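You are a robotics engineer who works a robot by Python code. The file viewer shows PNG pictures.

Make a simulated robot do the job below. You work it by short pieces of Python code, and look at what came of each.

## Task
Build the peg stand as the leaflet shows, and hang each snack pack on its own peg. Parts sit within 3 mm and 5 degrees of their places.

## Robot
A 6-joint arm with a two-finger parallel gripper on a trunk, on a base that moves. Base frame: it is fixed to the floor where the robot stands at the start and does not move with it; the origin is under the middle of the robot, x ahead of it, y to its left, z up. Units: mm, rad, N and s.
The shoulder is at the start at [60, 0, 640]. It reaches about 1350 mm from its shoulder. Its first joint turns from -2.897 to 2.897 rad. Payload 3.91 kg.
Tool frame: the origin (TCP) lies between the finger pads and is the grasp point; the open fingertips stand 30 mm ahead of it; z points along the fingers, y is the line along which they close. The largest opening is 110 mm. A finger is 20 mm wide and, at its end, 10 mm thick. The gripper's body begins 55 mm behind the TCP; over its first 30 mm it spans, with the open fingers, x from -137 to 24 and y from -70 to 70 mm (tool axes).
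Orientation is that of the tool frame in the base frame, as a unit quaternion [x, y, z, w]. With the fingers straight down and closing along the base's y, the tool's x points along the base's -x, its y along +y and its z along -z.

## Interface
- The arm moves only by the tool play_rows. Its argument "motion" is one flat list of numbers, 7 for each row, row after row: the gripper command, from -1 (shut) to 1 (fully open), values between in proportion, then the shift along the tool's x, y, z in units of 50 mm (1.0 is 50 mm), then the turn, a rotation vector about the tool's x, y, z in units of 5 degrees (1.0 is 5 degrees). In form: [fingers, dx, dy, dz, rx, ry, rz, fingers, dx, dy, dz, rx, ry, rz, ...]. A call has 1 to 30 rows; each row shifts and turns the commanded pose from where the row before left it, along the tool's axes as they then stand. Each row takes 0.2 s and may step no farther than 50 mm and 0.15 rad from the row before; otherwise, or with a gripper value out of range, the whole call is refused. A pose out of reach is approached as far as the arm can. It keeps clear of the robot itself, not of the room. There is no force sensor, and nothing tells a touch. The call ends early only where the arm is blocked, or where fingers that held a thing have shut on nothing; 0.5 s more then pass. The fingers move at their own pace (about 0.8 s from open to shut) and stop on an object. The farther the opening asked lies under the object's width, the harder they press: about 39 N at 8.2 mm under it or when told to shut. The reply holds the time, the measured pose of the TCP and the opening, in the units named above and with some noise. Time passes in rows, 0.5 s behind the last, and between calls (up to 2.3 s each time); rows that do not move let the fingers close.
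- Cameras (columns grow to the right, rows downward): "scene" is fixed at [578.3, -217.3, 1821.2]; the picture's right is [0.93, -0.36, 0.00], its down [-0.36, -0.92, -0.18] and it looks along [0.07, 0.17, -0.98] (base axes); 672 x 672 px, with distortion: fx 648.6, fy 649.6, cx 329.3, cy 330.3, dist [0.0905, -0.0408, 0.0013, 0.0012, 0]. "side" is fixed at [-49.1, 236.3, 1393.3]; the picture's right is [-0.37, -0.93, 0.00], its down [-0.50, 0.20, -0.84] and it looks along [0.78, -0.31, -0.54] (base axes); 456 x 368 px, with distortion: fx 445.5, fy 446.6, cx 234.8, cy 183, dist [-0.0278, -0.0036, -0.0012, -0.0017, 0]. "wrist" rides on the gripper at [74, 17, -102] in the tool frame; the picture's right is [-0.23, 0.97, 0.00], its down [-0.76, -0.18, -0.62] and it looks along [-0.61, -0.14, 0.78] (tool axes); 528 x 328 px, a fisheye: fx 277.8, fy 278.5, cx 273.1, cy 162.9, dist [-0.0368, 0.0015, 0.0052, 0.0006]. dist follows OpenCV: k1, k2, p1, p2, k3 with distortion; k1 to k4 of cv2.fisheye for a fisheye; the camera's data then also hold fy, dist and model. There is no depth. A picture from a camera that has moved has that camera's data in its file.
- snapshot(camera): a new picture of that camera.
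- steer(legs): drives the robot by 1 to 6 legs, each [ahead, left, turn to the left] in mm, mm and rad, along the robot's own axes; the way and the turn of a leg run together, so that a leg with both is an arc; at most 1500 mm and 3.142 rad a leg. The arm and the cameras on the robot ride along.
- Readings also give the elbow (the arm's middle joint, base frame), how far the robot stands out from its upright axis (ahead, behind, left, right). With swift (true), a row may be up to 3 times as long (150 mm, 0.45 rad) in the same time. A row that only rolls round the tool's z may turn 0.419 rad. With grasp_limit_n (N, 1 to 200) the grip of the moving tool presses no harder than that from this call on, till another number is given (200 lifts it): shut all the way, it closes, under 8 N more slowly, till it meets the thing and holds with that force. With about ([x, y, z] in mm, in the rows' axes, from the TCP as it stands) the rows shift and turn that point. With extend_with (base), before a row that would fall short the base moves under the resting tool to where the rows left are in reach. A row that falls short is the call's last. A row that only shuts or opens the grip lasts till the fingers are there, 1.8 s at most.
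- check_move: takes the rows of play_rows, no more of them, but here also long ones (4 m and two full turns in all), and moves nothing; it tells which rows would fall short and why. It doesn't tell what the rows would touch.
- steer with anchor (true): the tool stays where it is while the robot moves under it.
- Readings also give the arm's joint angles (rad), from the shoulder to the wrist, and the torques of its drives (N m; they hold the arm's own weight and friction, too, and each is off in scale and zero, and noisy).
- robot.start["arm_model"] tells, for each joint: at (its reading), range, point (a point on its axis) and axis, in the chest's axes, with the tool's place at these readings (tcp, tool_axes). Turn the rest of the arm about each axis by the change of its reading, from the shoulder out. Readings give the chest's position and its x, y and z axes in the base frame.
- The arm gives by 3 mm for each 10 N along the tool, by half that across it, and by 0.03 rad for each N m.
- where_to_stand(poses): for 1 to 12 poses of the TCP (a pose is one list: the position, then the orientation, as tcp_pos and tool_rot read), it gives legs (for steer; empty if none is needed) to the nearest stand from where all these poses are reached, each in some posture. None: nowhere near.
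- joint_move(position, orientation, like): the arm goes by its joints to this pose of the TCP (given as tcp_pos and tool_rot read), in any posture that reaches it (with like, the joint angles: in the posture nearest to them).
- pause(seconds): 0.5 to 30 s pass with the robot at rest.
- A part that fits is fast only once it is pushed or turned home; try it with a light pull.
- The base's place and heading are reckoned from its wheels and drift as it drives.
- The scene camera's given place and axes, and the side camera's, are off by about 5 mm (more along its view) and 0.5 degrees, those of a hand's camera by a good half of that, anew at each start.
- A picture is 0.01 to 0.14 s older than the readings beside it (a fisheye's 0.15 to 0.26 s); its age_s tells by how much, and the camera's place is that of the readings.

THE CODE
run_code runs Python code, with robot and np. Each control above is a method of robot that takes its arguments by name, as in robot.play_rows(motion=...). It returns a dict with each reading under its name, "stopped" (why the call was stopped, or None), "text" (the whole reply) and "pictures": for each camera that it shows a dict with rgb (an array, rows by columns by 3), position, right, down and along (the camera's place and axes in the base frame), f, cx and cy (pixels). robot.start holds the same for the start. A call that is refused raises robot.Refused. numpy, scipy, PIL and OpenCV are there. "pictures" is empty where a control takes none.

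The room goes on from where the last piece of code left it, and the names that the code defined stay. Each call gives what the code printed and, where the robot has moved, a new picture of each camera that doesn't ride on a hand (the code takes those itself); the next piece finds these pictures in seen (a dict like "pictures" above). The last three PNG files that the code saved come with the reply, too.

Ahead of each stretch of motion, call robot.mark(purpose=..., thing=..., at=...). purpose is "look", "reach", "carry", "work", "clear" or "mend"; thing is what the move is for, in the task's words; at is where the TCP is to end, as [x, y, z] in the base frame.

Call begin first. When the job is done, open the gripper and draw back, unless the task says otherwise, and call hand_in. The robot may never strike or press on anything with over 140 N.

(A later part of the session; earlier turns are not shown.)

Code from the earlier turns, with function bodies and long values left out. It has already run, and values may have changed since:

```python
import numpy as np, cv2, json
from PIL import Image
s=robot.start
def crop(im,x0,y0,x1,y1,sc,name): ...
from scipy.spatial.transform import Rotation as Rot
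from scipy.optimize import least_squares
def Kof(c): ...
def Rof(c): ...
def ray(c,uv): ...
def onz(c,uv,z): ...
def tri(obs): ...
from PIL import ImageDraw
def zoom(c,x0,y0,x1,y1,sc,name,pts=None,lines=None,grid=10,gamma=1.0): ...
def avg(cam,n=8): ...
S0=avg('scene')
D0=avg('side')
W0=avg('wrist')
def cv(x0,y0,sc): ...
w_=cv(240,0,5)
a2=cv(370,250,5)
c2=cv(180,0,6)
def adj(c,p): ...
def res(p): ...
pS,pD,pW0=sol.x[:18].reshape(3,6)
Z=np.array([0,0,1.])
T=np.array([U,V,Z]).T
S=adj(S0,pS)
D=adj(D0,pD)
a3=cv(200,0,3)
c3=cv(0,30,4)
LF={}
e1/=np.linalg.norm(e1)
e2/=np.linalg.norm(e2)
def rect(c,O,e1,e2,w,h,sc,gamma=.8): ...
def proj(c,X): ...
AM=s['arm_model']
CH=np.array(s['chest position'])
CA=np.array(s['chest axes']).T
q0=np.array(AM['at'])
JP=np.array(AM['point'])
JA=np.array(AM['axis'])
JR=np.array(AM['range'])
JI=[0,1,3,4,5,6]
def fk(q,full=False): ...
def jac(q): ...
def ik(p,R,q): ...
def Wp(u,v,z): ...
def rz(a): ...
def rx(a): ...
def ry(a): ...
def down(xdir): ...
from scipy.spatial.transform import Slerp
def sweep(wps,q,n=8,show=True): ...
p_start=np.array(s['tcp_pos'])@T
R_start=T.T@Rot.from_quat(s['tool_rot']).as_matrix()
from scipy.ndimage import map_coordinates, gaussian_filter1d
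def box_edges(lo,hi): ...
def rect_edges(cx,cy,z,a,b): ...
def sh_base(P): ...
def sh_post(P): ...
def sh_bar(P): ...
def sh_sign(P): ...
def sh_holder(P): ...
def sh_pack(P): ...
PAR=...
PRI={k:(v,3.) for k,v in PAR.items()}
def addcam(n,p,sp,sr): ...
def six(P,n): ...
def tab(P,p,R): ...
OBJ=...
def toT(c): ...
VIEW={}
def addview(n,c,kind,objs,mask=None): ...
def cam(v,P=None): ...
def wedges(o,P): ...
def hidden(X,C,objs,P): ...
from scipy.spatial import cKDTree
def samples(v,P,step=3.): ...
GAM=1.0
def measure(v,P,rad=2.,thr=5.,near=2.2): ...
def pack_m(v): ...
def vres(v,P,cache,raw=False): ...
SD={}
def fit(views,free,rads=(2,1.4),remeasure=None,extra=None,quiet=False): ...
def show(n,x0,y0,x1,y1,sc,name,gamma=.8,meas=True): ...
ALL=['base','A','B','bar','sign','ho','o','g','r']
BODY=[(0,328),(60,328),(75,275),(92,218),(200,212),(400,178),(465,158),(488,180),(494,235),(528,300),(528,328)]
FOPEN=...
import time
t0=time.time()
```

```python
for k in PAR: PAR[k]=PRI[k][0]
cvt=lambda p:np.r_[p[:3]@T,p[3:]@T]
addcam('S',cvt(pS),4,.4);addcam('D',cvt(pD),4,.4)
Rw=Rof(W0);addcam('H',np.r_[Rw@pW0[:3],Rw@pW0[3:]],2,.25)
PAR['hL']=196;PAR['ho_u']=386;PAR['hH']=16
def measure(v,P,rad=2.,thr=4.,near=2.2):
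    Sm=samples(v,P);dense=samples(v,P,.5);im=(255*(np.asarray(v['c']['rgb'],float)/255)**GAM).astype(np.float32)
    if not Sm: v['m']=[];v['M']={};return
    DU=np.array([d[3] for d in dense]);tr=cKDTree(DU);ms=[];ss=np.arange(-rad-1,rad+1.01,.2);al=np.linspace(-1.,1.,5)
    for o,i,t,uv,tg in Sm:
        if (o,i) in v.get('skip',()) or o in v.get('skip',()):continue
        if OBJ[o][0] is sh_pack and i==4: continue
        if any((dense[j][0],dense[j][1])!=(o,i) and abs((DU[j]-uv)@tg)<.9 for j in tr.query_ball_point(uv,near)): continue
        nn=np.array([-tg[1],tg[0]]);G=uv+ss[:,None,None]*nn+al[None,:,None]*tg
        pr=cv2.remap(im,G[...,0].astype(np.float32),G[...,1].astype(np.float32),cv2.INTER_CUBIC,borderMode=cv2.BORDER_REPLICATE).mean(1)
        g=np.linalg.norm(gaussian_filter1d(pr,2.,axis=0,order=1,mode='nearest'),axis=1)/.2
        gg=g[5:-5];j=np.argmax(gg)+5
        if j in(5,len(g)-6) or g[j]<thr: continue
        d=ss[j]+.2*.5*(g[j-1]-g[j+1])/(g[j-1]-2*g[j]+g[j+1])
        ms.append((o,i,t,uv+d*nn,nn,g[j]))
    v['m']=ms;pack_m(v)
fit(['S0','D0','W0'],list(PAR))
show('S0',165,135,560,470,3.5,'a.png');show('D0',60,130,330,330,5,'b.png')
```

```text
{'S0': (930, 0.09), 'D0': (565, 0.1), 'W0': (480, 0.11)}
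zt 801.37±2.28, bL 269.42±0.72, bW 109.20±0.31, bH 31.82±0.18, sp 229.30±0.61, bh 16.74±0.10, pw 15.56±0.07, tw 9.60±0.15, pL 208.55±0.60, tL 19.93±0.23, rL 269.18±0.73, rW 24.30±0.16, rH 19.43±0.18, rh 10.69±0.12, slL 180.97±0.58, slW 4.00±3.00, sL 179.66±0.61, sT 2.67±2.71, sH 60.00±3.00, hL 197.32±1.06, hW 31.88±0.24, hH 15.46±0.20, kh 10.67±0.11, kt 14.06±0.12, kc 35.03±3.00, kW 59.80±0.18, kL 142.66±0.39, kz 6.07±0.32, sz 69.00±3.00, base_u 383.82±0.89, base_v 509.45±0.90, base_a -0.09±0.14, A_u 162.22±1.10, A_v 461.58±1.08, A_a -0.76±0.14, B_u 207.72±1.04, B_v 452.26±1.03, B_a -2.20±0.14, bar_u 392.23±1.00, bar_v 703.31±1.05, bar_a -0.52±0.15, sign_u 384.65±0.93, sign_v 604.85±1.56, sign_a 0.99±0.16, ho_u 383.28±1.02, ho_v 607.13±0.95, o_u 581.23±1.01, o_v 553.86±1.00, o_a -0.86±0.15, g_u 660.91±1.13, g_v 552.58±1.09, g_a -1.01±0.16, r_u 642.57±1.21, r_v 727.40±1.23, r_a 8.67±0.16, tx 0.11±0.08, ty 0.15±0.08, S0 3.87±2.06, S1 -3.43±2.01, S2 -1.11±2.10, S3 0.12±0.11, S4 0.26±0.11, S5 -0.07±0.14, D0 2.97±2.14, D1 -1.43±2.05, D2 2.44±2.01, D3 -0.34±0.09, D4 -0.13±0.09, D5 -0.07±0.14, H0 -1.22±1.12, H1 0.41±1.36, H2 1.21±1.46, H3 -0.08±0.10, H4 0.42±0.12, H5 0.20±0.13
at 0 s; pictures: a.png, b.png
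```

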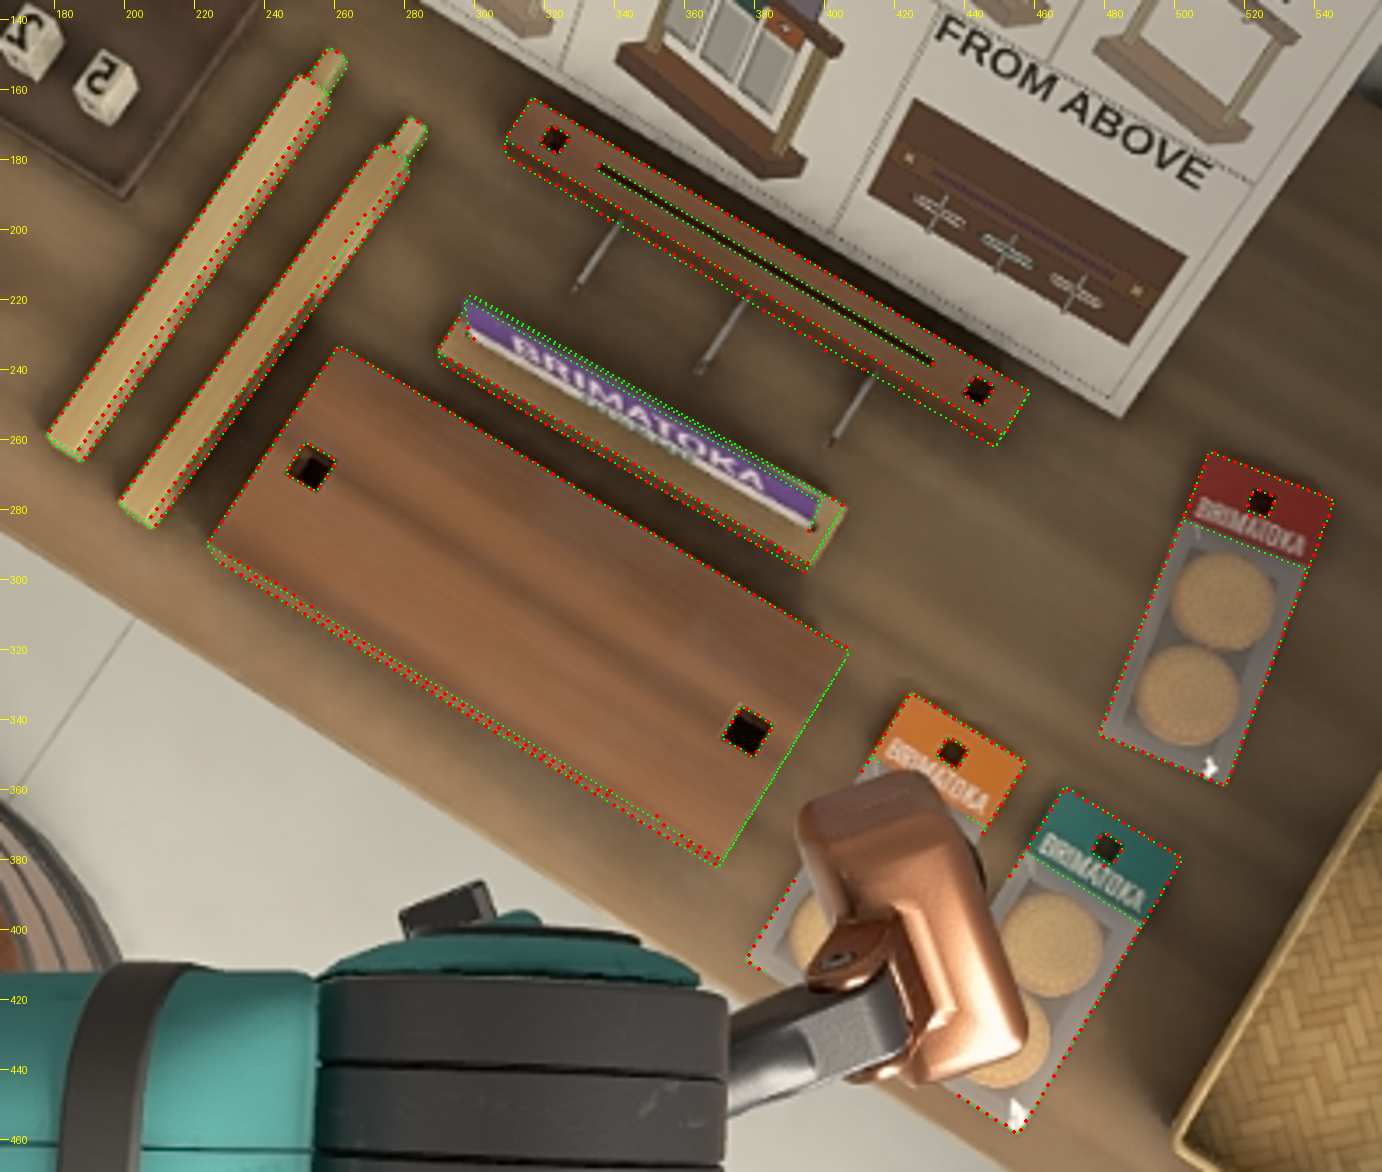

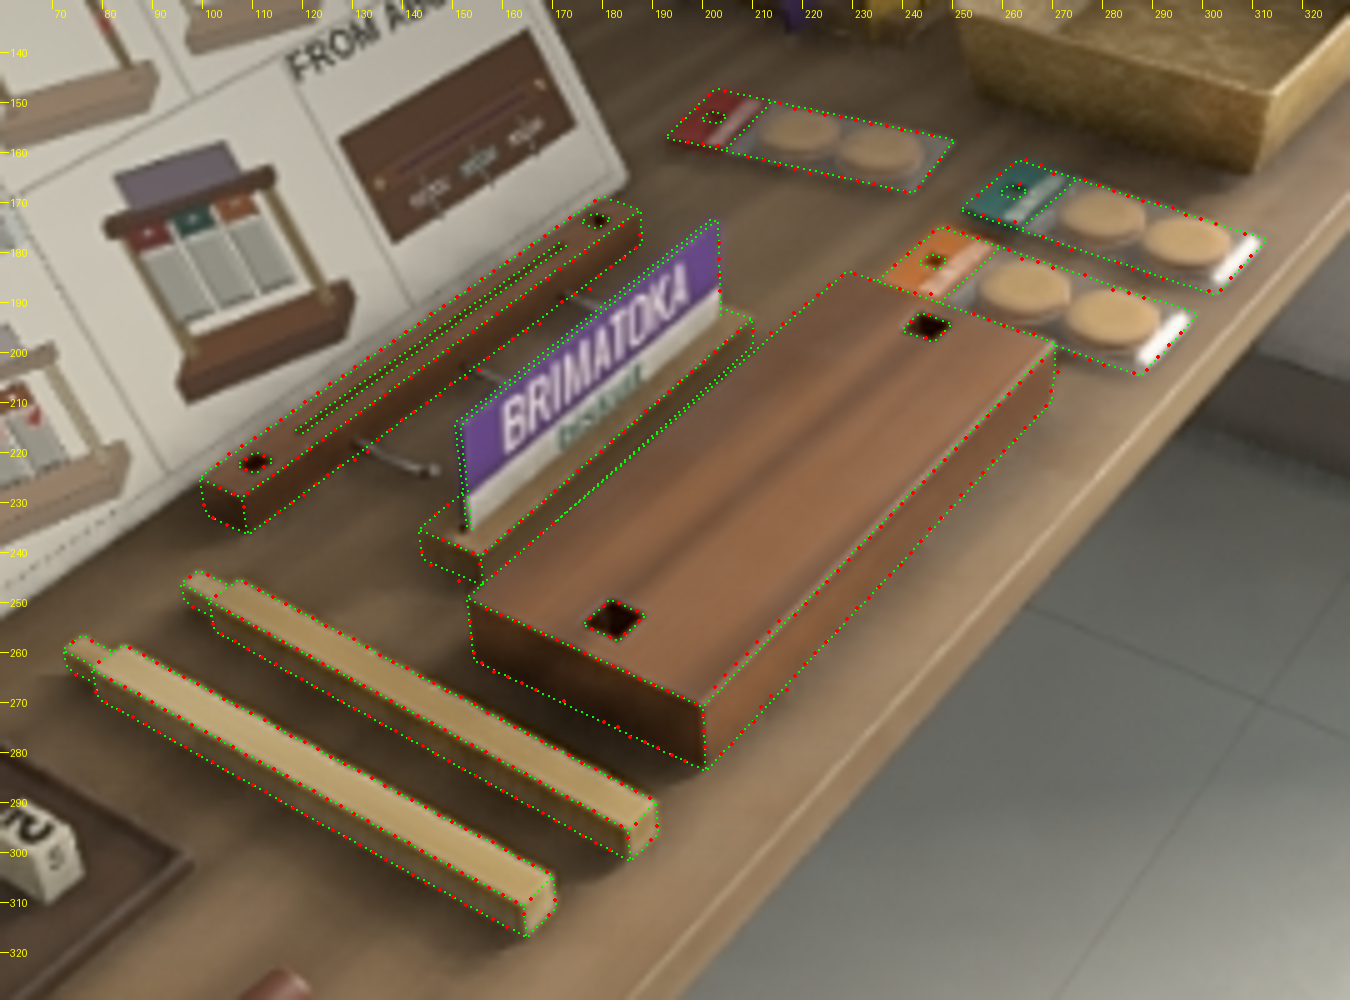

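```python
LAST=s;LOG=[s];GRIP=110.
def pose(r=None):
    r=r or LAST;return np.array(r['tcp_pos'])@T,T.T@Rot.from_quat(r['tool_rot']).as_matrix()
def gcmd(wd): return float(np.clip(wd/55.-1,-1,1))
from scipy.interpolate import BSpline
def sstep(t,a=0,b=1):
    t=np.clip((t-a)/(b-a),0,1);return t*t*(3-2*t)
def curve(ctrl,R0,R1,rot=(0,1),N=400):
    ctrl=np.array(ctrl,float);k=min(3,len(ctrl)-1);n=len(ctrl)
    kn=np.r_[np.zeros(k),np.linspace(0,1,n-k+1),np.ones(k)];P=BSpline(kn,ctrl,k)(np.linspace(0,1,N))
    L=np.r_[0,np.cumsum(np.linalg.norm(np.diff(P,axis=0),axis=1))];t=L/L[-1] if L[-1]>1e-6 else np.linspace(0,1,N)
    f=sstep(t,*rot) if rot!=(0,1) else t
    return P,Slerp([0,1],Rot.from_matrix([R0,R1]))(f),t
def timed(P,Rs,t,v=45,wv=.13,acc=2.5):
    ds=np.maximum(np.linalg.norm(np.diff(P,axis=0),axis=1)/v,(Rs[:-1].inv()*Rs[1:]).magnitude()/wv)+1e-9;S_=np.r_[0,np.cumsum(ds)]
    n=1
    while True:
        i=np.arange(n)+.5;wt=np.minimum(1,np.minimum(i+.25,n-i+.25)/acc)
        if wt.sum()>=S_[-1]:break
        n+=1
    x=np.interp(np.cumsum(wt)/wt.sum()*S_[-1],S_,np.arange(len(P)));sl=Slerp(np.arange(len(P)),Rs)
    return [(np.array([np.interp(a,np.arange(len(P)),P[:,j]) for j in range(3)]),sl(min(a,len(P)-1)).as_matrix(),np.interp(a,np.arange(len(P)),t)) for a in x]
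def plan(pts,R1=None,start=None,rot=(0,1),v=45,wv=.13,acc=2.5):
    p,R=start or pose();R1=R if R1 is None else R1
    return timed(*curve([p]+list(pts),R,R1,rot),v,wv,acc)
def rows_of(path,g,start=None):
    p,R=start or pose();rows=[]
    for pp,RR,t in path:
        rows.append([gcmd(g(t) if callable(g) else g)]+list(R.T@(pp-p)/50)+list(np.degrees(Rot.from_matrix(R.T@RR).as_rotvec())/5));p,R=pp,RR
    return rows
def rep(r,Rref=None):
    p,R=pose(r)
    print('t',r['time_s'],'p',p,'w',r['gripper_width'],'stop',r['stopped'],'' if Rref is None else 'dR %s'%np.degrees(Rot.from_matrix(R@Rref.T).as_rotvec()),'\n  q',r['joint angles'],'tau',r['joint torques'])
def play(rows,Rref=None,**kw):
    global LAST
    for i in range(0,len(rows),30):
        r=robot.play_rows(motion=[float(x) for row in rows[i:i+30] for x in row],**kw);LAST=r;LOG.append({k:v for k,v in r.items() if k!='pictures'})
        if r['stopped']: print(r['text']);break
    rep(r,Rref);return r
def go(pts,R1=None,g=None,kw={},**k):
    global GRIP
    g=GRIP if g is None else g;GRIP=g(1) if callable(g) else g
    return play(rows_of(plan(pts,R1,**k),g),R1,**kw)
def mark(purpose,thing,p): robot.mark(purpose=purpose,thing=thing,at=[float(x) for x in T@np.array(p,float)])
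def chk(rows):
    r=robot.check_move(motion=[float(x) for row in rows for x in row]);print(len(rows),r['text'])
pB,RB=OBJ['B'][1](PAR);gB=pB+RB[:,2]*125;RgB=down(-90+PAR['B_a'])
hov=np.r_[gB[:2],885]
pts=[hov+[0,0,130],hov]
chk(rows_of(plan(pts,RgB,rot=(0,.85)),38))
mark('reach','post',np.r_[gB[:2],833])
r=go(pts,RgB,g=38,rot=(0,.85));print(r['text'],list(r['pictures']))
W1=avg('wrist');S1=avg('scene');D1=avg('side')
addview('W1',W1,'W',ALL,[BODY]);show('W1',0,0,528,328,2.6,'a.png')
p,R=pose();print(R.T@(toT(W1)['position']-p),Rof(toT(W1))@R*1000,Rof(toT(W0))@R_start*1000)
```

```text
14 every row is in reach
t 4.1 p [211.56 578.07 887.6 ] w 37.7 stop None dR [ 0.25  0.03 -0.15] 
  q [-0.325, -0.04, 0.0, 1.951, 0.0, 1.222, -0.279] tau [1.42, -20.84, 1.09, -19.72, -0.02, 0.04, 0.14]
time_s: 4.1
tcp_pos: [589.3, 177.9, 887.6]
tool_rot: [-0.297, 0.955, 0.001, 0.002]
gripper_width: 37.7
joint angles: [-0.325, -0.04, 0.0, 1.951, 0.0, 1.222, -0.279]
joint torques: [1.42, -20.84, 1.09, -19.72, -0.02, 0.04, 0.14]
elbow: [81.1, 5.5, 1234.7]
joints allow a turn about the tool's z of: [3.142, -2.618]
robot x, y, heading: [-1.5, 2.0, 0.0]
stands out: [708.0, 305.0, 305.0, 305.0]
chest position: [61.3, 1.2, 638.8]
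chest axes: [[1.0, 0.0, -0.0027], [0.0, 1.0, -0.0006], [0.0027, 0.0006, 1.0]] []
[  75.05   16.85 -102.12] [[-227.08  973.89    0.51]
 [-760.79 -177.06 -624.48]
 [-608.05 -142.26  781.09]] [[-227.7   973.7    -2.3 ]
 [-761.76 -179.54 -622.57]
 [-606.57 -140.03  782.57]]
at 4 s; pictures: scene, side, a.png
```

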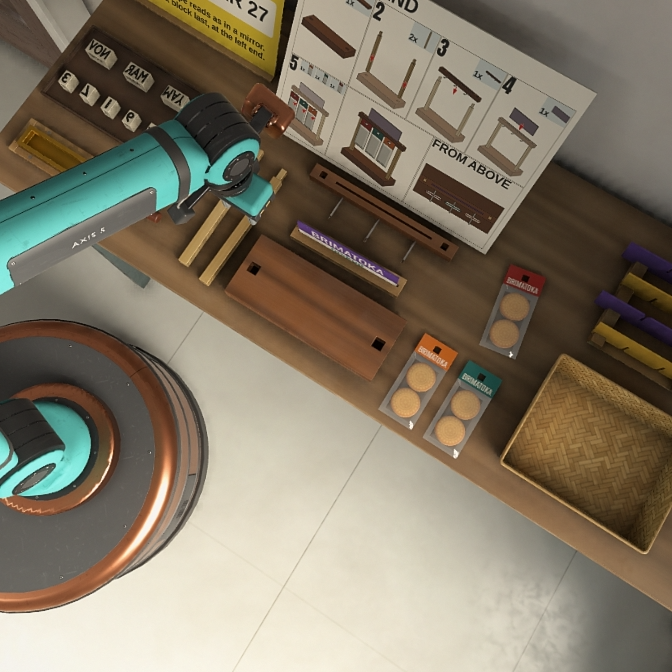

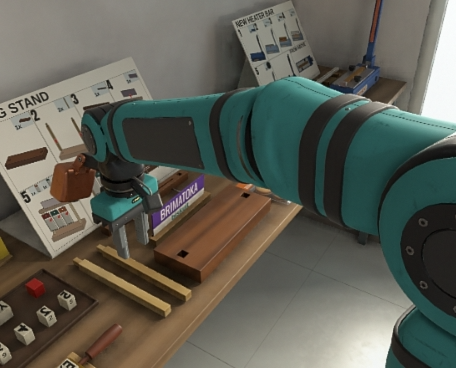

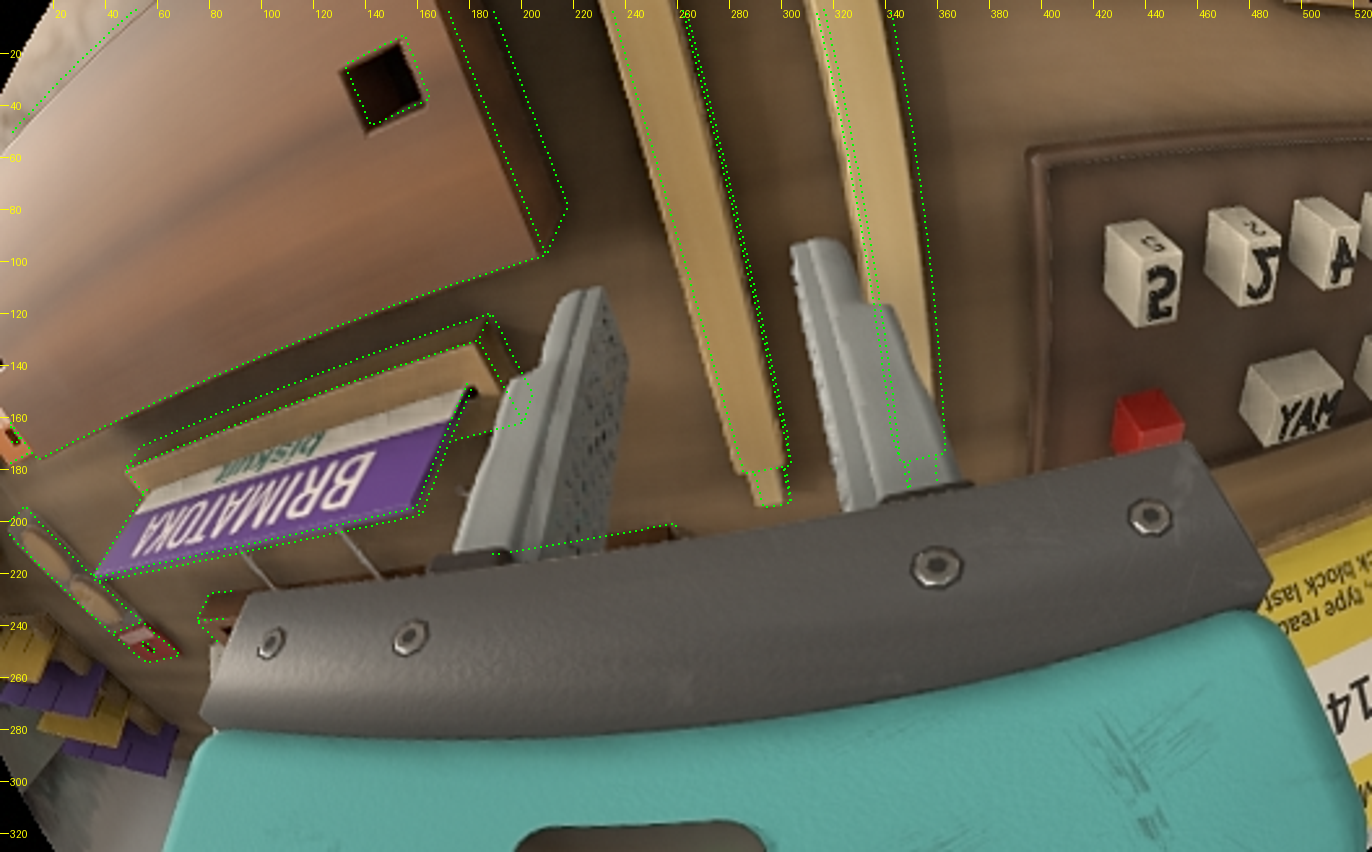

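```python
W1b=avg('wrist');print(toT(W1)['position'],toT(W1b)['position'],toT(W1)['along']*1000,toT(W1b)['along']*1000)
g1=lambda c:cv2.cvtColor(c['rgb'].astype(np.float32),cv2.COLOR_RGB2GRAY)[:100,100:]
print(cv2.phaseCorrelate(g1(W1),g1(W1b)))
for i in range(3):
    r=robot.pause(seconds=.5);rep(r,RgB);print(r['chest position']);c=avg('wrist',4);print('  cam',toT(c)['position'],toT(c)['along']*1000,toT(c)['right']*1000,cv2.phaseCorrelate(g1(W1),g1(c)))
W1=avg('wrist')
zoom(W1,160,70,400,230,6,'a.png')
```

```text
[191.7  503.32 989.4 ] [191.7  503.32 989.4 ] [ 166.64  605.17 -778.5 ] [ 166.64  605.17 -778.5 ]
((0.0013760708347945183, 0.005118987341617753), 0.9993404539536547)
t 4.6 p [211.56 578.07 887.5 ] w 37.7 stop None dR [ 0.25  0.03 -0.15] 
  q [-0.325, -0.04, 0.0, 1.951, 0.0, 1.222, -0.279] tau [0.55, -20.62, 0.97, -20.53, -0.05, -0.03, 0.07]
[61.3, 1.2, 638.8]
  cam [191.76 503.4  989.4 ] [ 166.62  604.81 -778.7 ] [-963.7   266.89    1.1 ] ((0.02308560597595033, 0.7303522684393471), 0.987550463853059)
t 5.1 p [211.56 578.07 887.5 ] w 37.7 stop None dR [ 0.25  0.03 -0.15] 
  q [-0.325, -0.04, 0.0, 1.951, 0.0, 1.222, -0.279] tau [1.24, -20.18, 1.13, -20.37, 0.01, 0.06, 0.17]
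[61.3, 1.2, 638.8]
  cam [191.76 503.4  989.4 ] [ 166.62  604.81 -778.7 ] [-963.76  266.81    1.1 ] ((0.016172603612631065, 0.7117772944948371), 0.9883490060876917)
t 5.6 p [211.56 578.07 887.5 ] w 37.7 stop None dR [ 0.25  0.03 -0.15] 
  q [-0.325, -0.04, 0.0, 1.951, 0.0, 1.222, -0.279] tau [1.05, -20.29, 0.51, -20.66, 0.01, -0.04, 0.15]
[61.3, 1.2, 638.8]
  cam [191.76 503.4  989.4 ] [ 166.62  604.81 -778.7 ] [-963.76  266.81    1.1 ] ((0.027230355641705728, 0.7429830777272102), 0.9919812361399333)
at 6 s; pictures: scene, side, a.png
```

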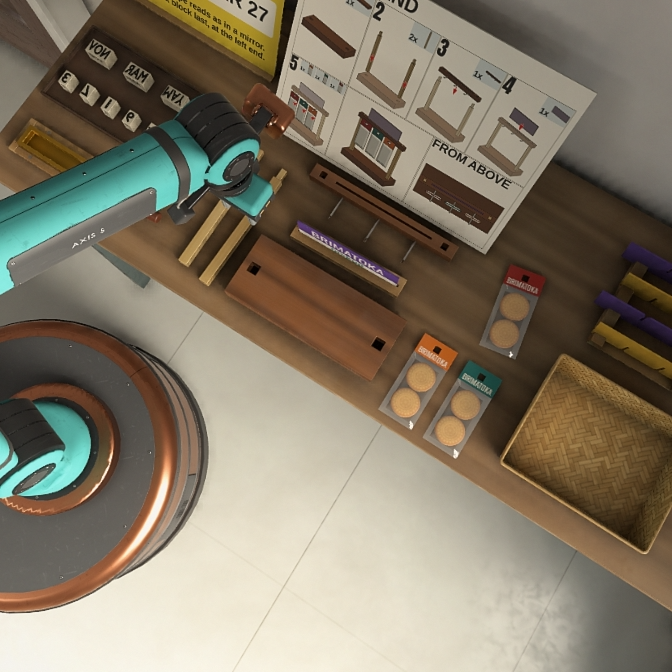

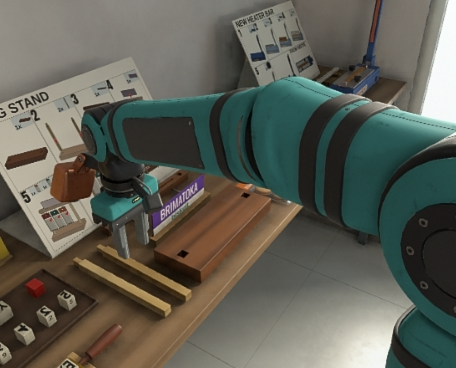

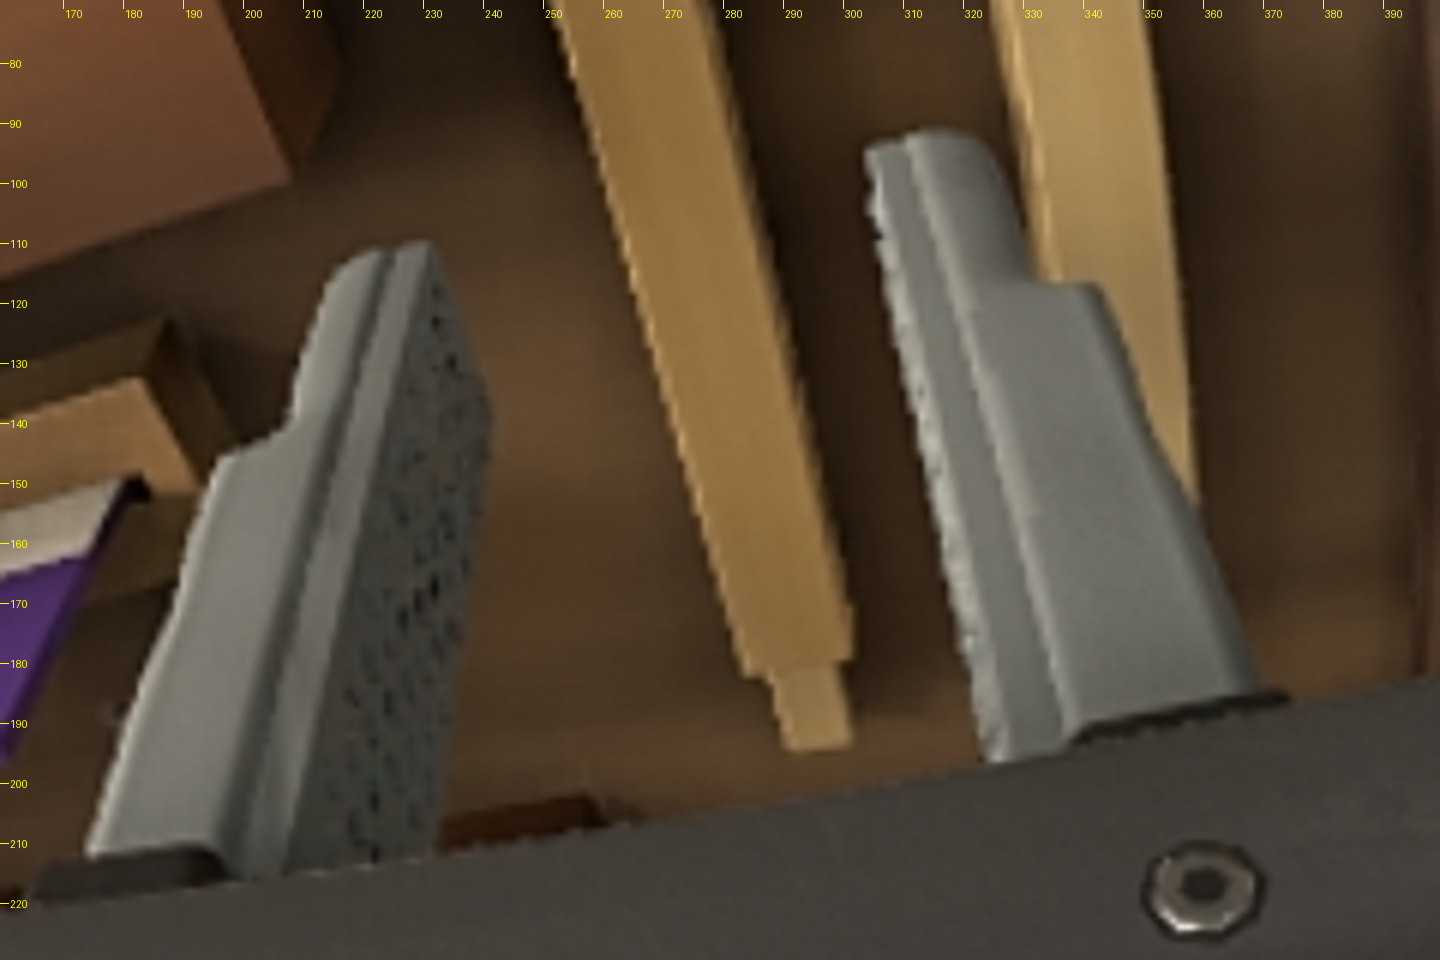

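```python
LAST=r
CT=[]  # camera in tool from readings
def addct(c):
    p,R=pose();c=toT(c);CT.append((R.T@(c['position']-p),R.T@Rof(c).T))
CT.append((R_start.T@(toT(W0)['position']-p_start),R_start.T@Rof(toT(W0)).T));addct(W1)
def ctmean(): return np.mean([c[0] for c in CT]+[[74,17,-102]]*2,0),Rot.from_matrix([c[1] for c in CT]).mean().as_matrix()
def camtool(P=None):
    P=P or PAR;p,R=ctmean();h=six(P,'H');c=dict(W0);c['position']=p;c['right'],c['down'],c['along']=R.T
    return adj(c,np.r_[R@h[:3],R@h[3:]])
def toolpose(n):
    c=cam(n);ct=camtool();R=Rof(c).T@Rof(ct);R=Rot.from_matrix(R).as_matrix();return c['position']-R@ct['position'],R
def fmask(wd,m=4):
    out=[]
    for sg in(-1,1):
        X=[(x,sg*(wd/2+y),z) for x in(-10,10) for y,z in((0,30),(10,30),(15,0),(17,-45),(0,-45))]
        uv=proj(camtool(),X);uv=np.vstack([uv+d for d in([m,0],[-m,0],[0,m],[0,-m])]);out.append(cv2.convexHull(uv.astype(np.float32))[:,0].astype(int).tolist())
    return out
f1=cv(160,70,6)
FP=[((10,-18.85,30),f1(430,240)),((-10,-18.85,30),f1(495,410)),((10,18.85,30),f1(863,150)),((10,55.2,30),w_(655,417)),((-10,55.2,30),w_(662,575))]
print(proj(camtool(),[f[0] for f in FP])-[f[1] for f in FP])
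addview('W1',W1,'W',ALL,[BODY]+fmask(38));VIEW['W1']['skip']=['o','g','r']
for k in PAR:
    if k[0]=='W' and '_' in k: PRI[k]=(0,.4 if k[-1] in '012' else .08)
fit(['S0','D0','W0','W1'],list(PAR),rads=(4,2,1.5),remeasure=['W1'])
print(six(PAR,'W0_'),six(PAR,'W1_'))
print(proj(camtool(),[f[0] for f in FP])-[f[1] for f in FP]);print(toolpose('W1')[0],pose()[0])
show('W1',0,0,400,240,3.6,'a.png')
zoom(W0,90,60,450,240,4,'b.png',pts=proj(camtool(),[(x,y,z) for x in(-10,10) for y in(-55,55) for z in(30,15,0,-15)]))
```

```text
[[4.57 1.59]
 [4.01 3.18]
 [1.84 1.92]
 [0.89 2.23]
 [1.1  2.52]]
{'S0': (930, 0.09), 'D0': (565, 0.11), 'W0': (480, 0.1), 'W1': (535, 0.13)}
zt 801.25±1.78, bL 269.73±0.36, bW 108.84±0.17, bH 31.79±0.14, sp 229.47±0.31, bh 17.28±0.06, pw 15.59±0.04, tw 9.78±0.12, pL 208.46±0.38, tL 19.77±0.17, rL 269.24±0.40, rW 24.34±0.15, rH 19.36±0.15, rh 10.70±0.12, slL 181.06±0.41, slW 4.00±3.00, sL 179.24±0.33, sT 2.28±0.16, sH 60.18±3.00, hL 199.78±0.44, hW 31.76±0.13, hH 15.67±0.13, kh 10.67±0.11, kt 14.04±0.11, kc 35.01±3.00, kW 59.84±0.12, kL 142.65±0.23, kz 6.43±0.30, sz 68.20±0.27, base_u 383.85±0.80, base_v 511.03±0.81, base_a -0.25±0.10, A_u 161.83±0.76, A_v 463.86±0.79, A_a -1.04±0.10, B_u 207.31±0.75, B_v 454.32±0.78, B_a -2.51±0.10, bar_u 393.02±0.94, bar_v 704.79±0.94, bar_a -0.70±0.10, sign_u 385.27±0.86, sign_v 605.91±0.87, sign_a 0.90±0.10, ho_u 384.96±0.88, ho_v 608.56±0.87, o_u 581.62±0.92, o_v 554.61±0.98, o_a -1.04±0.11, g_u 661.34±0.99, g_v 553.07±1.06, g_a -1.17±0.12, r_u 643.47±1.10, r_v 727.91±1.15, r_a 8.52±0.12, tx 0.13±0.07, ty 0.18±0.07, S0 4.15±1.73, S1 -0.36±1.71, S2 -0.01±1.83, S3 -0.01±0.10, S4 0.30±0.09, S5 -0.25±0.10, D0 0.67±1.07, D1 2.58±1.40, D2 1.17±1.90, D3 -0.32±0.08, D4 -0.21±0.08, D5 -0.32±0.10, H0 1.10±0.78, H1 1.10±1.18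, H2 -0.03±1.40, H3 -0.04±0.09, H4 0.18±0.08, H5 0.34±0.10
[ 0.49  0.03 -0.47  0.   -0.    0.  ] [-0.32 -0.28  0.5   0.    0.   -0.  ]
[[ 1.7   1.18]
 [ 1.36  2.49]
 [-1.85  1.27]
 [-3.01  1.26]
 [-2.36  1.46]]
[211.27 577.13 888.15] [211.56 578.07 887.5 ]
at 6 s; pictures: a.png, b.png
```

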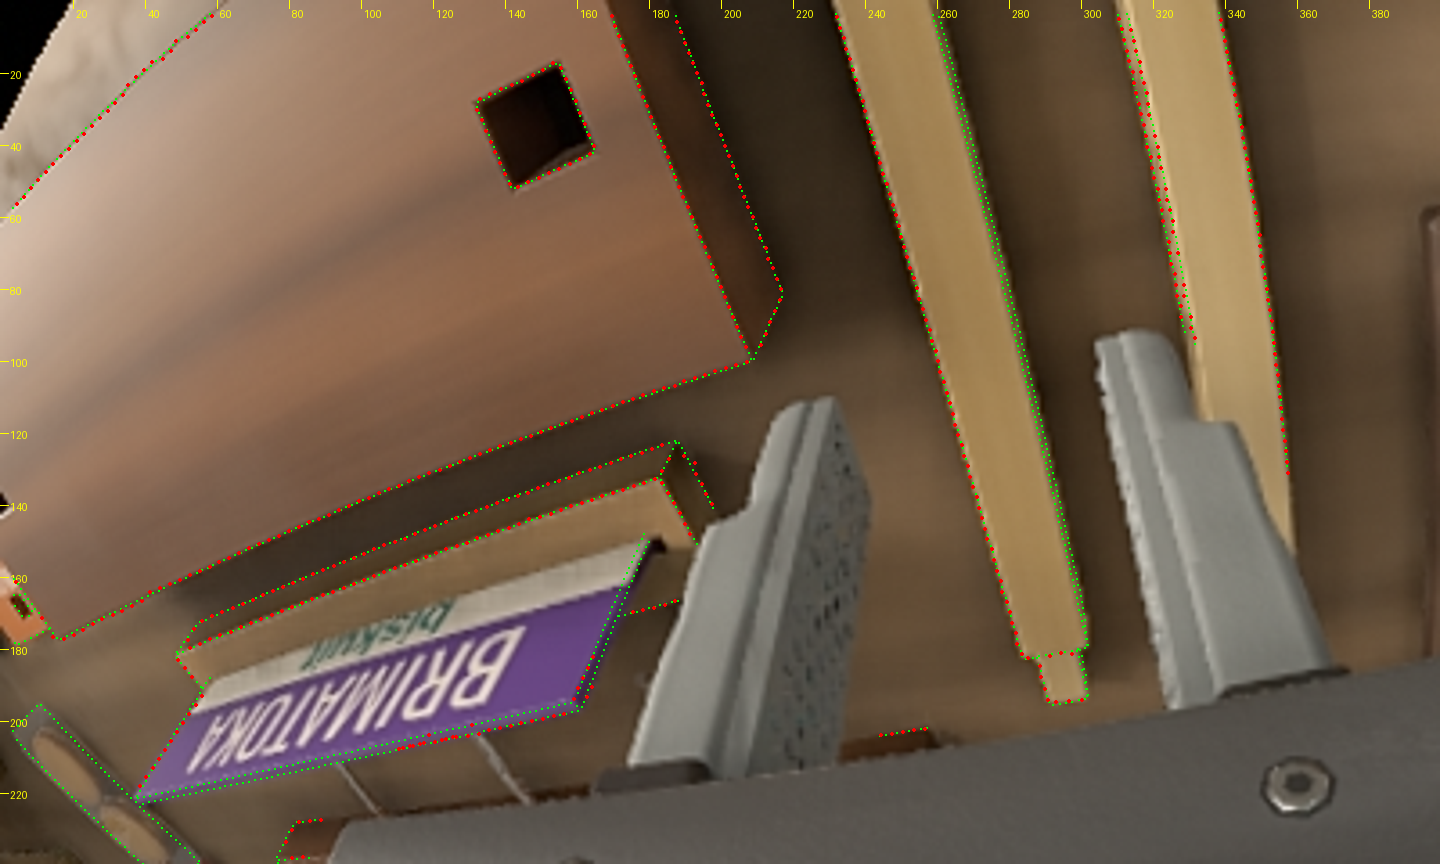

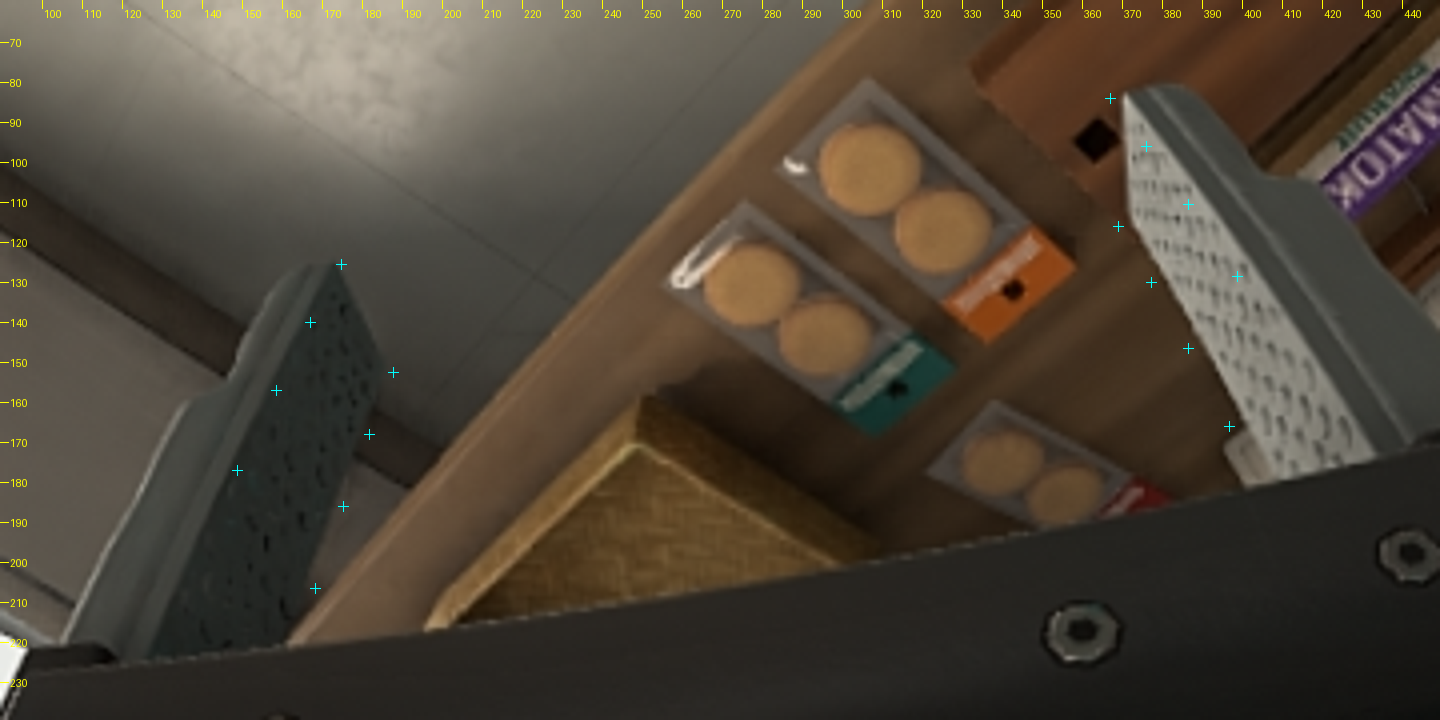

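```python
f0=cv(90,60,4)
FP=[(1,-1,0,f1(430,240)),(-1,-1,0,f1(495,410)),(1,1,0,f1(863,150)),(1,1,1,w_(655,417)),(-1,1,1,w_(662,575)),(1,-1,1,f0(334,262)),(-1,-1,1,f0(388,368))]
for k,v,sd in(('fo',.8,.6),('fx',10,.4),('fw0',37.7,.25),('fw1',110.2,.25)):PAR[k]=v;PRI[k]=(v,sd)
def fres(P): return ((proj(camtool(P),[(sx*P['fx'],sy*(P[f'fw{i}']/2+P['fo']),30) for sx,sy,i,_ in FP])-[f[3] for f in FP])/.6).ravel()
fit(['S0','D0','W0','W1'],list(PAR),rads=(1.5,),extra=fres)
print(fres(PAR)*.6);tp,tR=toolpose('W1');print(tp,pose()[0],np.degrees(Rot.from_matrix(tR@pose()[1].T).as_rotvec()))
pB,RB=OBJ['B'][1](PAR);print(pB+RB[:,2]*125)
zoom(W1,120,5,180,65,16,'a.png',gamma=.55)
```

```text
{'S0': (1002, 0.08), 'D0': (567, 0.1), 'W0': (485, 0.1), 'W1': (542, 0.13)}
zt 801.07±1.00, bL 269.88±0.35, bW 108.87±0.17, bH 31.79±0.14, sp 229.57±0.30, bh 17.29±0.06, pw 15.60±0.04, tw 9.79±0.12, pL 208.58±0.37, tL 19.75±0.18, rL 269.18±0.43, rW 24.36±0.15, rH 19.39±0.15, rh 10.70±0.12, slL 181.14±0.42, slW 3.58±0.16, sL 179.51±0.32, sT 2.23±0.13, sH 60.02±3.00, hL 199.94±0.41, hW 31.77±0.13, hH 15.68±0.13, kh 10.69±0.11, kt 14.07±0.11, kc 34.99±3.00, kW 59.82±0.11, kL 142.64±0.22, kz 6.71±0.29, sz 68.04±0.23, base_u 384.45±0.42, base_v 511.75±0.53, base_a -0.23±0.08, A_u 162.30±0.45, A_v 464.47±0.57, A_a -1.02±0.09, B_u 207.81±0.43, B_v 454.93±0.54, B_a -2.49±0.09, bar_u 393.50±0.50, bar_v 705.58±0.68, bar_a -0.69±0.09, sign_u 385.70±0.45, sign_v 606.77±0.59, sign_a 0.89±0.09, ho_u 385.56±0.48, ho_v 609.28±0.59, o_u 582.23±0.54, o_v 555.26±0.68, o_a -1.03±0.10, g_u 661.91±0.62, g_v 553.73±0.75, g_a -1.14±0.11, r_u 643.99±0.67, r_v 728.55±0.87, r_a 8.54±0.11, tx 0.15±0.07, ty 0.17±0.07, S0 5.53±1.56, S1 0.06±1.57, S2 -0.04±1.19, S3 0.01±0.09, S4 0.33±0.09, S5 -0.23±0.08, D0 0.96±1.01, D1 2.64±1.29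, D2 0.71±1.36, D3 -0.29±0.08, D4 -0.23±0.07, D5 -0.30±0.09, H0 0.86±0.25, H1 1.76±0.30, H2 0.59±0.85, H3 -0.06±0.09, H4 0.19±0.08, H5 0.31±0.08, fo 0.99±0.26, fx 9.80±0.15, fw0 37.62±0.24, fw1 110.30±0.24
[ 0.41  0.33 -0.05  1.18  0.51 -0.33 -0.68 -0.17 -0.18 -0.46  0.25 -0.1  -0.41 -0.15]
[211.26 576.92 888.12] [211.56 578.07 887.5 ] [ 0.03 -0.07 -0.07]
[213.27 579.79 809.45]
at 6 s; pictures: a.png
```

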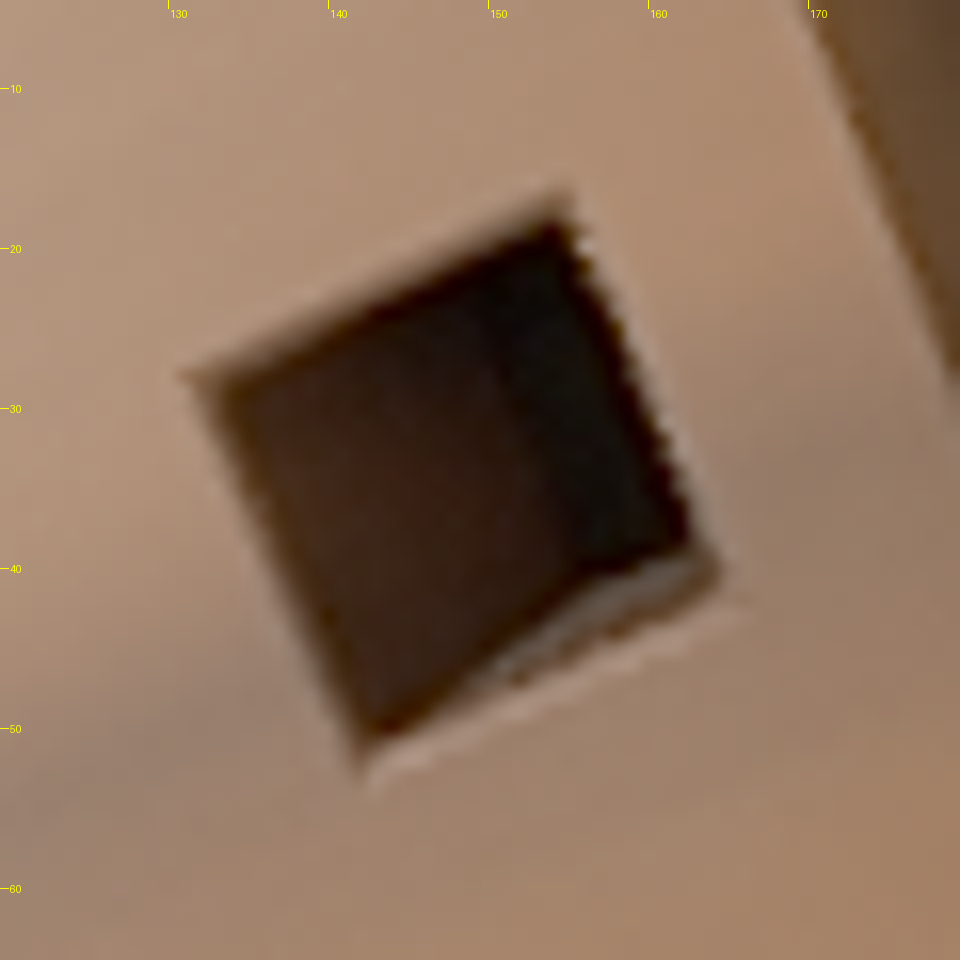

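```python
EST=toolpose('W1')
def rep(r,Rref=None):
    p,R=pose(r)
    print('t',r['time_s'],'p',p,'p-est',p-EST[0],'dR',np.degrees(Rot.from_matrix(R@EST[1].T).as_rotvec()),'w',r['gripper_width'],'stop',r['stopped'],'\n  q',r['joint angles'],'tau',r['joint torques'])
def seg(pts,R1=None,g=None,**k):
    global EST,GRIP
    g=GRIP if g is None else g;GRIP=g(1) if callable(g) else g
    path=plan(pts,R1,start=EST,**k);rows=rows_of(path,g,EST);EST=path[-1][:2];return rows
def grip(wd,n=1):
    global GRIP;GRIP=wd;return [[gcmd(wd),0,0,0,0,0,0]]*n
def settle(t=.5):
    global LAST
    LAST=robot.pause(seconds=t);LOG.append(LAST);rep(LAST)
gB=pB+RB[:,2]*125;RgB=down(-90+PAR['B_a']);tgt=np.r_[gB[:2],834.]
mark('reach','post',tgt)
play(seg([tgt+[0,0,25],tgt],RgB,v=20)+grip(38)+grip(0));settle()
W2=avg('wrist');addct(W2);addview('W2',W2,'W',['base','A','B','sign','ho'],[BODY]+fmask(15))
show('W2',0,0,528,328,2.6,'a.png')
```

```text
t 7.5 p [213.44 580.41 833.  ] p-est [ 0.17  0.62 -1.  ] dR [-0.11  0.04  0.14] w 14.8 stop None 
  q [-0.323, -0.003, 0.0, 2.018, 0.0, 1.126, -0.281] tau [0.37, -22.34, 1.26, -19.24, 0.02, 0.12, 0.2]
t 8.0 p [213.38 579.83 833.  ] p-est [ 0.11  0.04 -1.  ] dR [-0.11  0.04  0.14] w 14.8 stop None 
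  q [-0.323, -0.003, 0.0, 2.018, 0.0, 1.126, -0.281] tau [0.89, -22.04, 1.1, -19.39, 0.01, -0.21, 0.16]
at 8 s; pictures: scene, side, a.png
```

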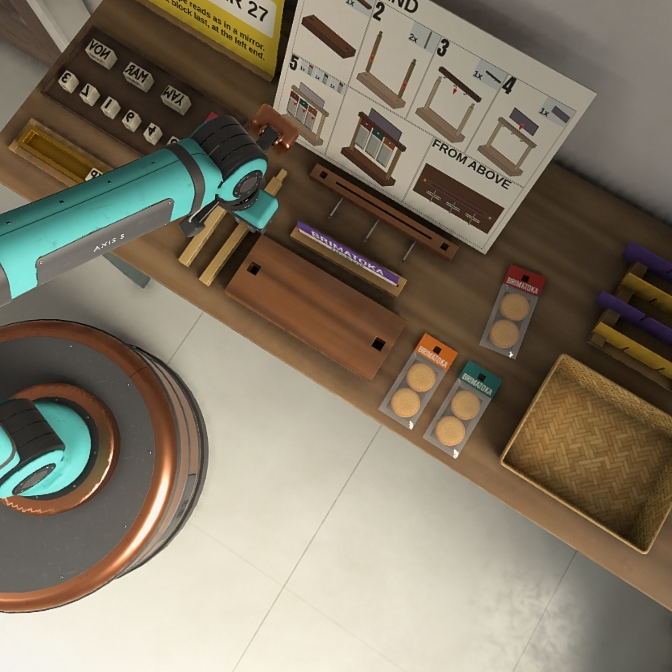

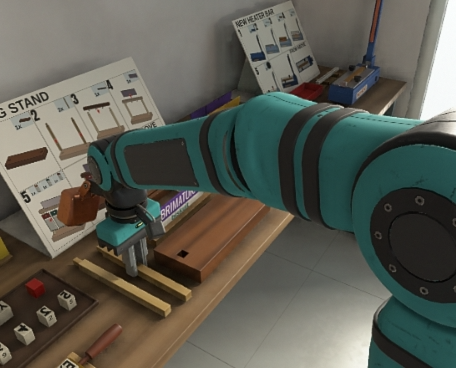

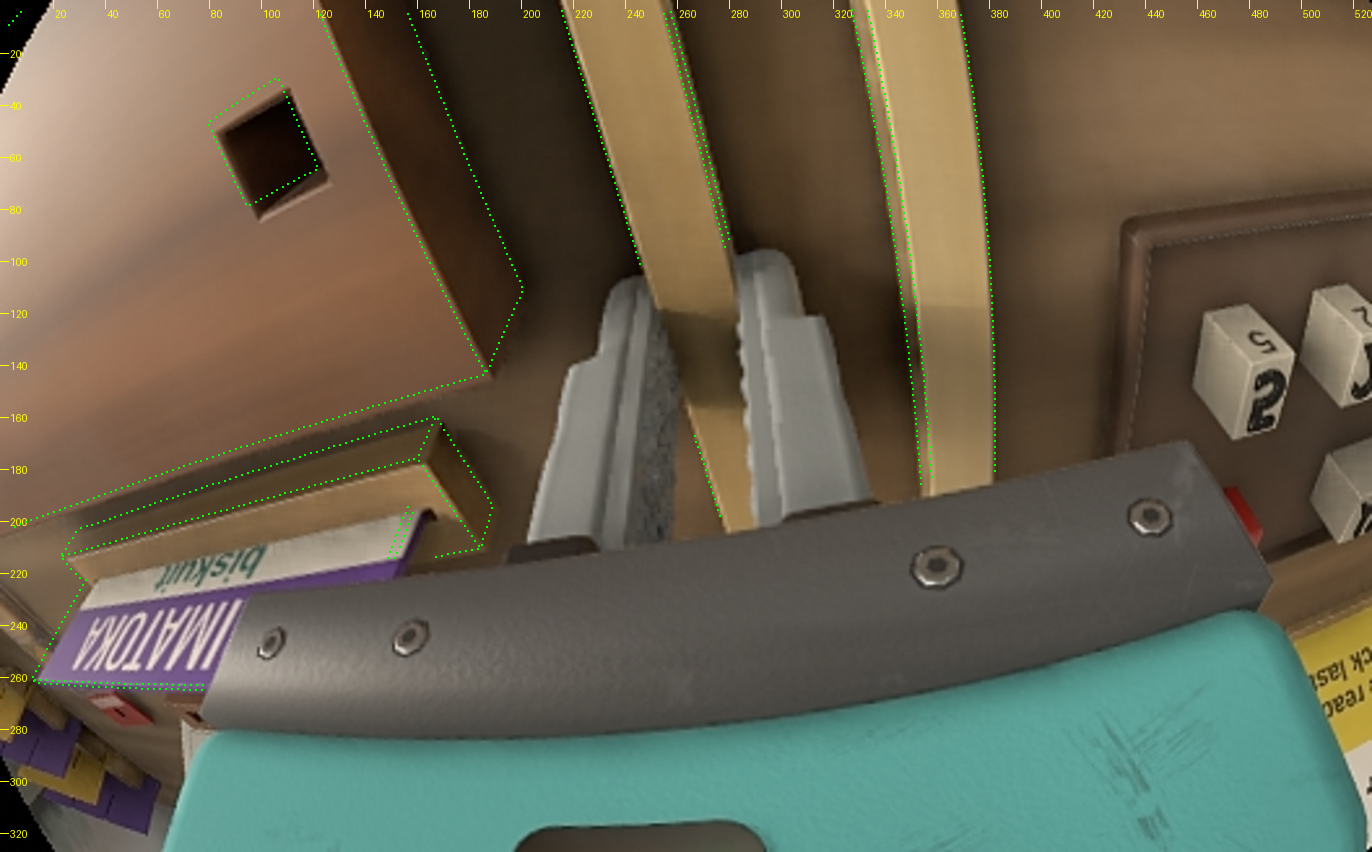

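```python
def setpri():
    for k in PAR:
        if k[0]=='W' and '_' in k: PRI[k]=(0,.8 if k[-1] in '012' else .12)
def newpar(k,v,sd): PAR[k]=v;PRI[k]=(v,sd)
for k in 'uva': newpar('B2_'+k,PAR['B_'+k],1.)
OBJ['B2']=(sh_post,lambda P:tab(P,(P['B2_u'],P['B2_v'],P['pw']/2),rz(P['B2_a'])@rx(-90)))
VIEW['W2']['objs']=['base','A','B2','sign','ho'];setpri()
vp=lambda n:[f'{n}_{i}' for i in range(6)]
fit(['W2'],vp('W2'),rads=(6,3,2))
CAL=['S0','D0','W0','W1','W2']
fit(CAL,list(PAR),rads=(1.5,),extra=fres)
for n in('W0','W1','W2'):print(n,np.array([PAR[k] for k in vp(n)]))
tp,tR=toolpose('W2');print(tp,pose()[0],np.degrees(Rot.from_matrix(tR@EST[1].T).as_rotvec()))
p,R=OBJ['B2'][1](PAR);print(tR.T@(p-tp),tR.T@R*100);print([c[0] for c in CT])
show('W2',0,0,528,328,2.6,'a.png');zoom(W2,70,25,140,95,14,'b.png',gamma=.55)
```

```text
{'W2': (644, 0.21)}

{'S0': (928, 0.1), 'D0': (563, 0.11), 'W0': (484, 0.1), 'W1': (540, 0.13), 'W2': (638, 0.18)}
zt 801.09±1.06, bL 269.86±0.44, bW 108.90±0.20, bH 31.77±0.13, sp 229.54±0.38, bh 17.68±0.05, pw 15.54±0.04, tw 9.82±0.12, pL 208.68±0.42, tL 19.74±0.18, rL 269.20±0.50, rW 24.35±0.15, rH 19.41±0.15, rh 10.70±0.12, slL 181.17±0.45, slW 4.00±3.00, sL 179.26±0.36, sT 2.01±0.11, sH 59.78±3.00, hL 200.04±0.43, hW 31.78±0.12, hH 15.56±0.10, kh 10.70±0.11, kt 14.08±0.12, kc 34.98±3.00, kW 59.86±0.13, kL 142.74±0.26, kz 6.44±0.30, sz 68.09±0.23, base_u 384.43±0.47, base_v 512.32±0.58, base_a -0.13±0.10, A_u 162.43±0.49, A_v 464.75±0.63, A_a -0.94±0.10, B_u 207.95±0.47, B_v 455.25±0.60, B_a -2.41±0.10, bar_u 393.27±0.59, bar_v 706.24±0.73, bar_a -0.60±0.10, sign_u 385.70±0.52, sign_v 607.33±0.64, sign_a 0.97±0.10, ho_u 385.49±0.53, ho_v 609.97±0.64, o_u 582.24±0.67, o_v 556.23±0.74, o_a -0.95±0.11, g_u 661.98±0.77, g_v 554.81±0.82, g_a -1.08±0.12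, r_u 643.86±0.83, r_v 729.76±0.94, r_a 8.61±0.12, tx 0.20±0.07, ty 0.23±0.07, S0 6.06±1.68, S1 -1.24±1.68, S2 -0.43±1.52, S3 0.12±0.10, S4 0.35±0.09, S5 -0.15±0.09, D0 2.27±1.25, D1 1.66±1.44, D2 1.08±1.47, D3 -0.23±0.08, D4 -0.16±0.08, D5 -0.21±0.10, H0 0.55±0.28, H1 1.47±0.32, H2 0.18±0.86, H3 -0.10±0.10, H4 0.26±0.09, H5 0.31±0.09, fo 1.00±0.26, fx 9.81±0.15, fw0 37.61±0.24, fw1 110.31±0.24, B2_u 207.71±0.47, B2_v 454.94±1.00, B2_a -2.58±0.11
W0 [ 1.35  0.54 -1.26  0.1   0.06  0.08]
W1 [-0.32  0.21  0.39  0.03  0.03 -0.06]
W2 [ 0.03 -2.03  1.11  0.06  0.   -0.05]
[213.46 579.35 833.67] [213.38 579.83 833.  ] [-0.01  0.04  0.11]
[124.56   0.52  24.46] [[   0.34   -0.35 -100.  ]
 [-100.      0.34   -0.35]
 [   0.34  100.     -0.35]]
[array([  74.  ,   15.8 , -102.38]), array([  74.97,   16.8 , -102.22]), array([  72.51,   16.71, -101.45])]
at 8 s; pictures: a.png, b.png
```

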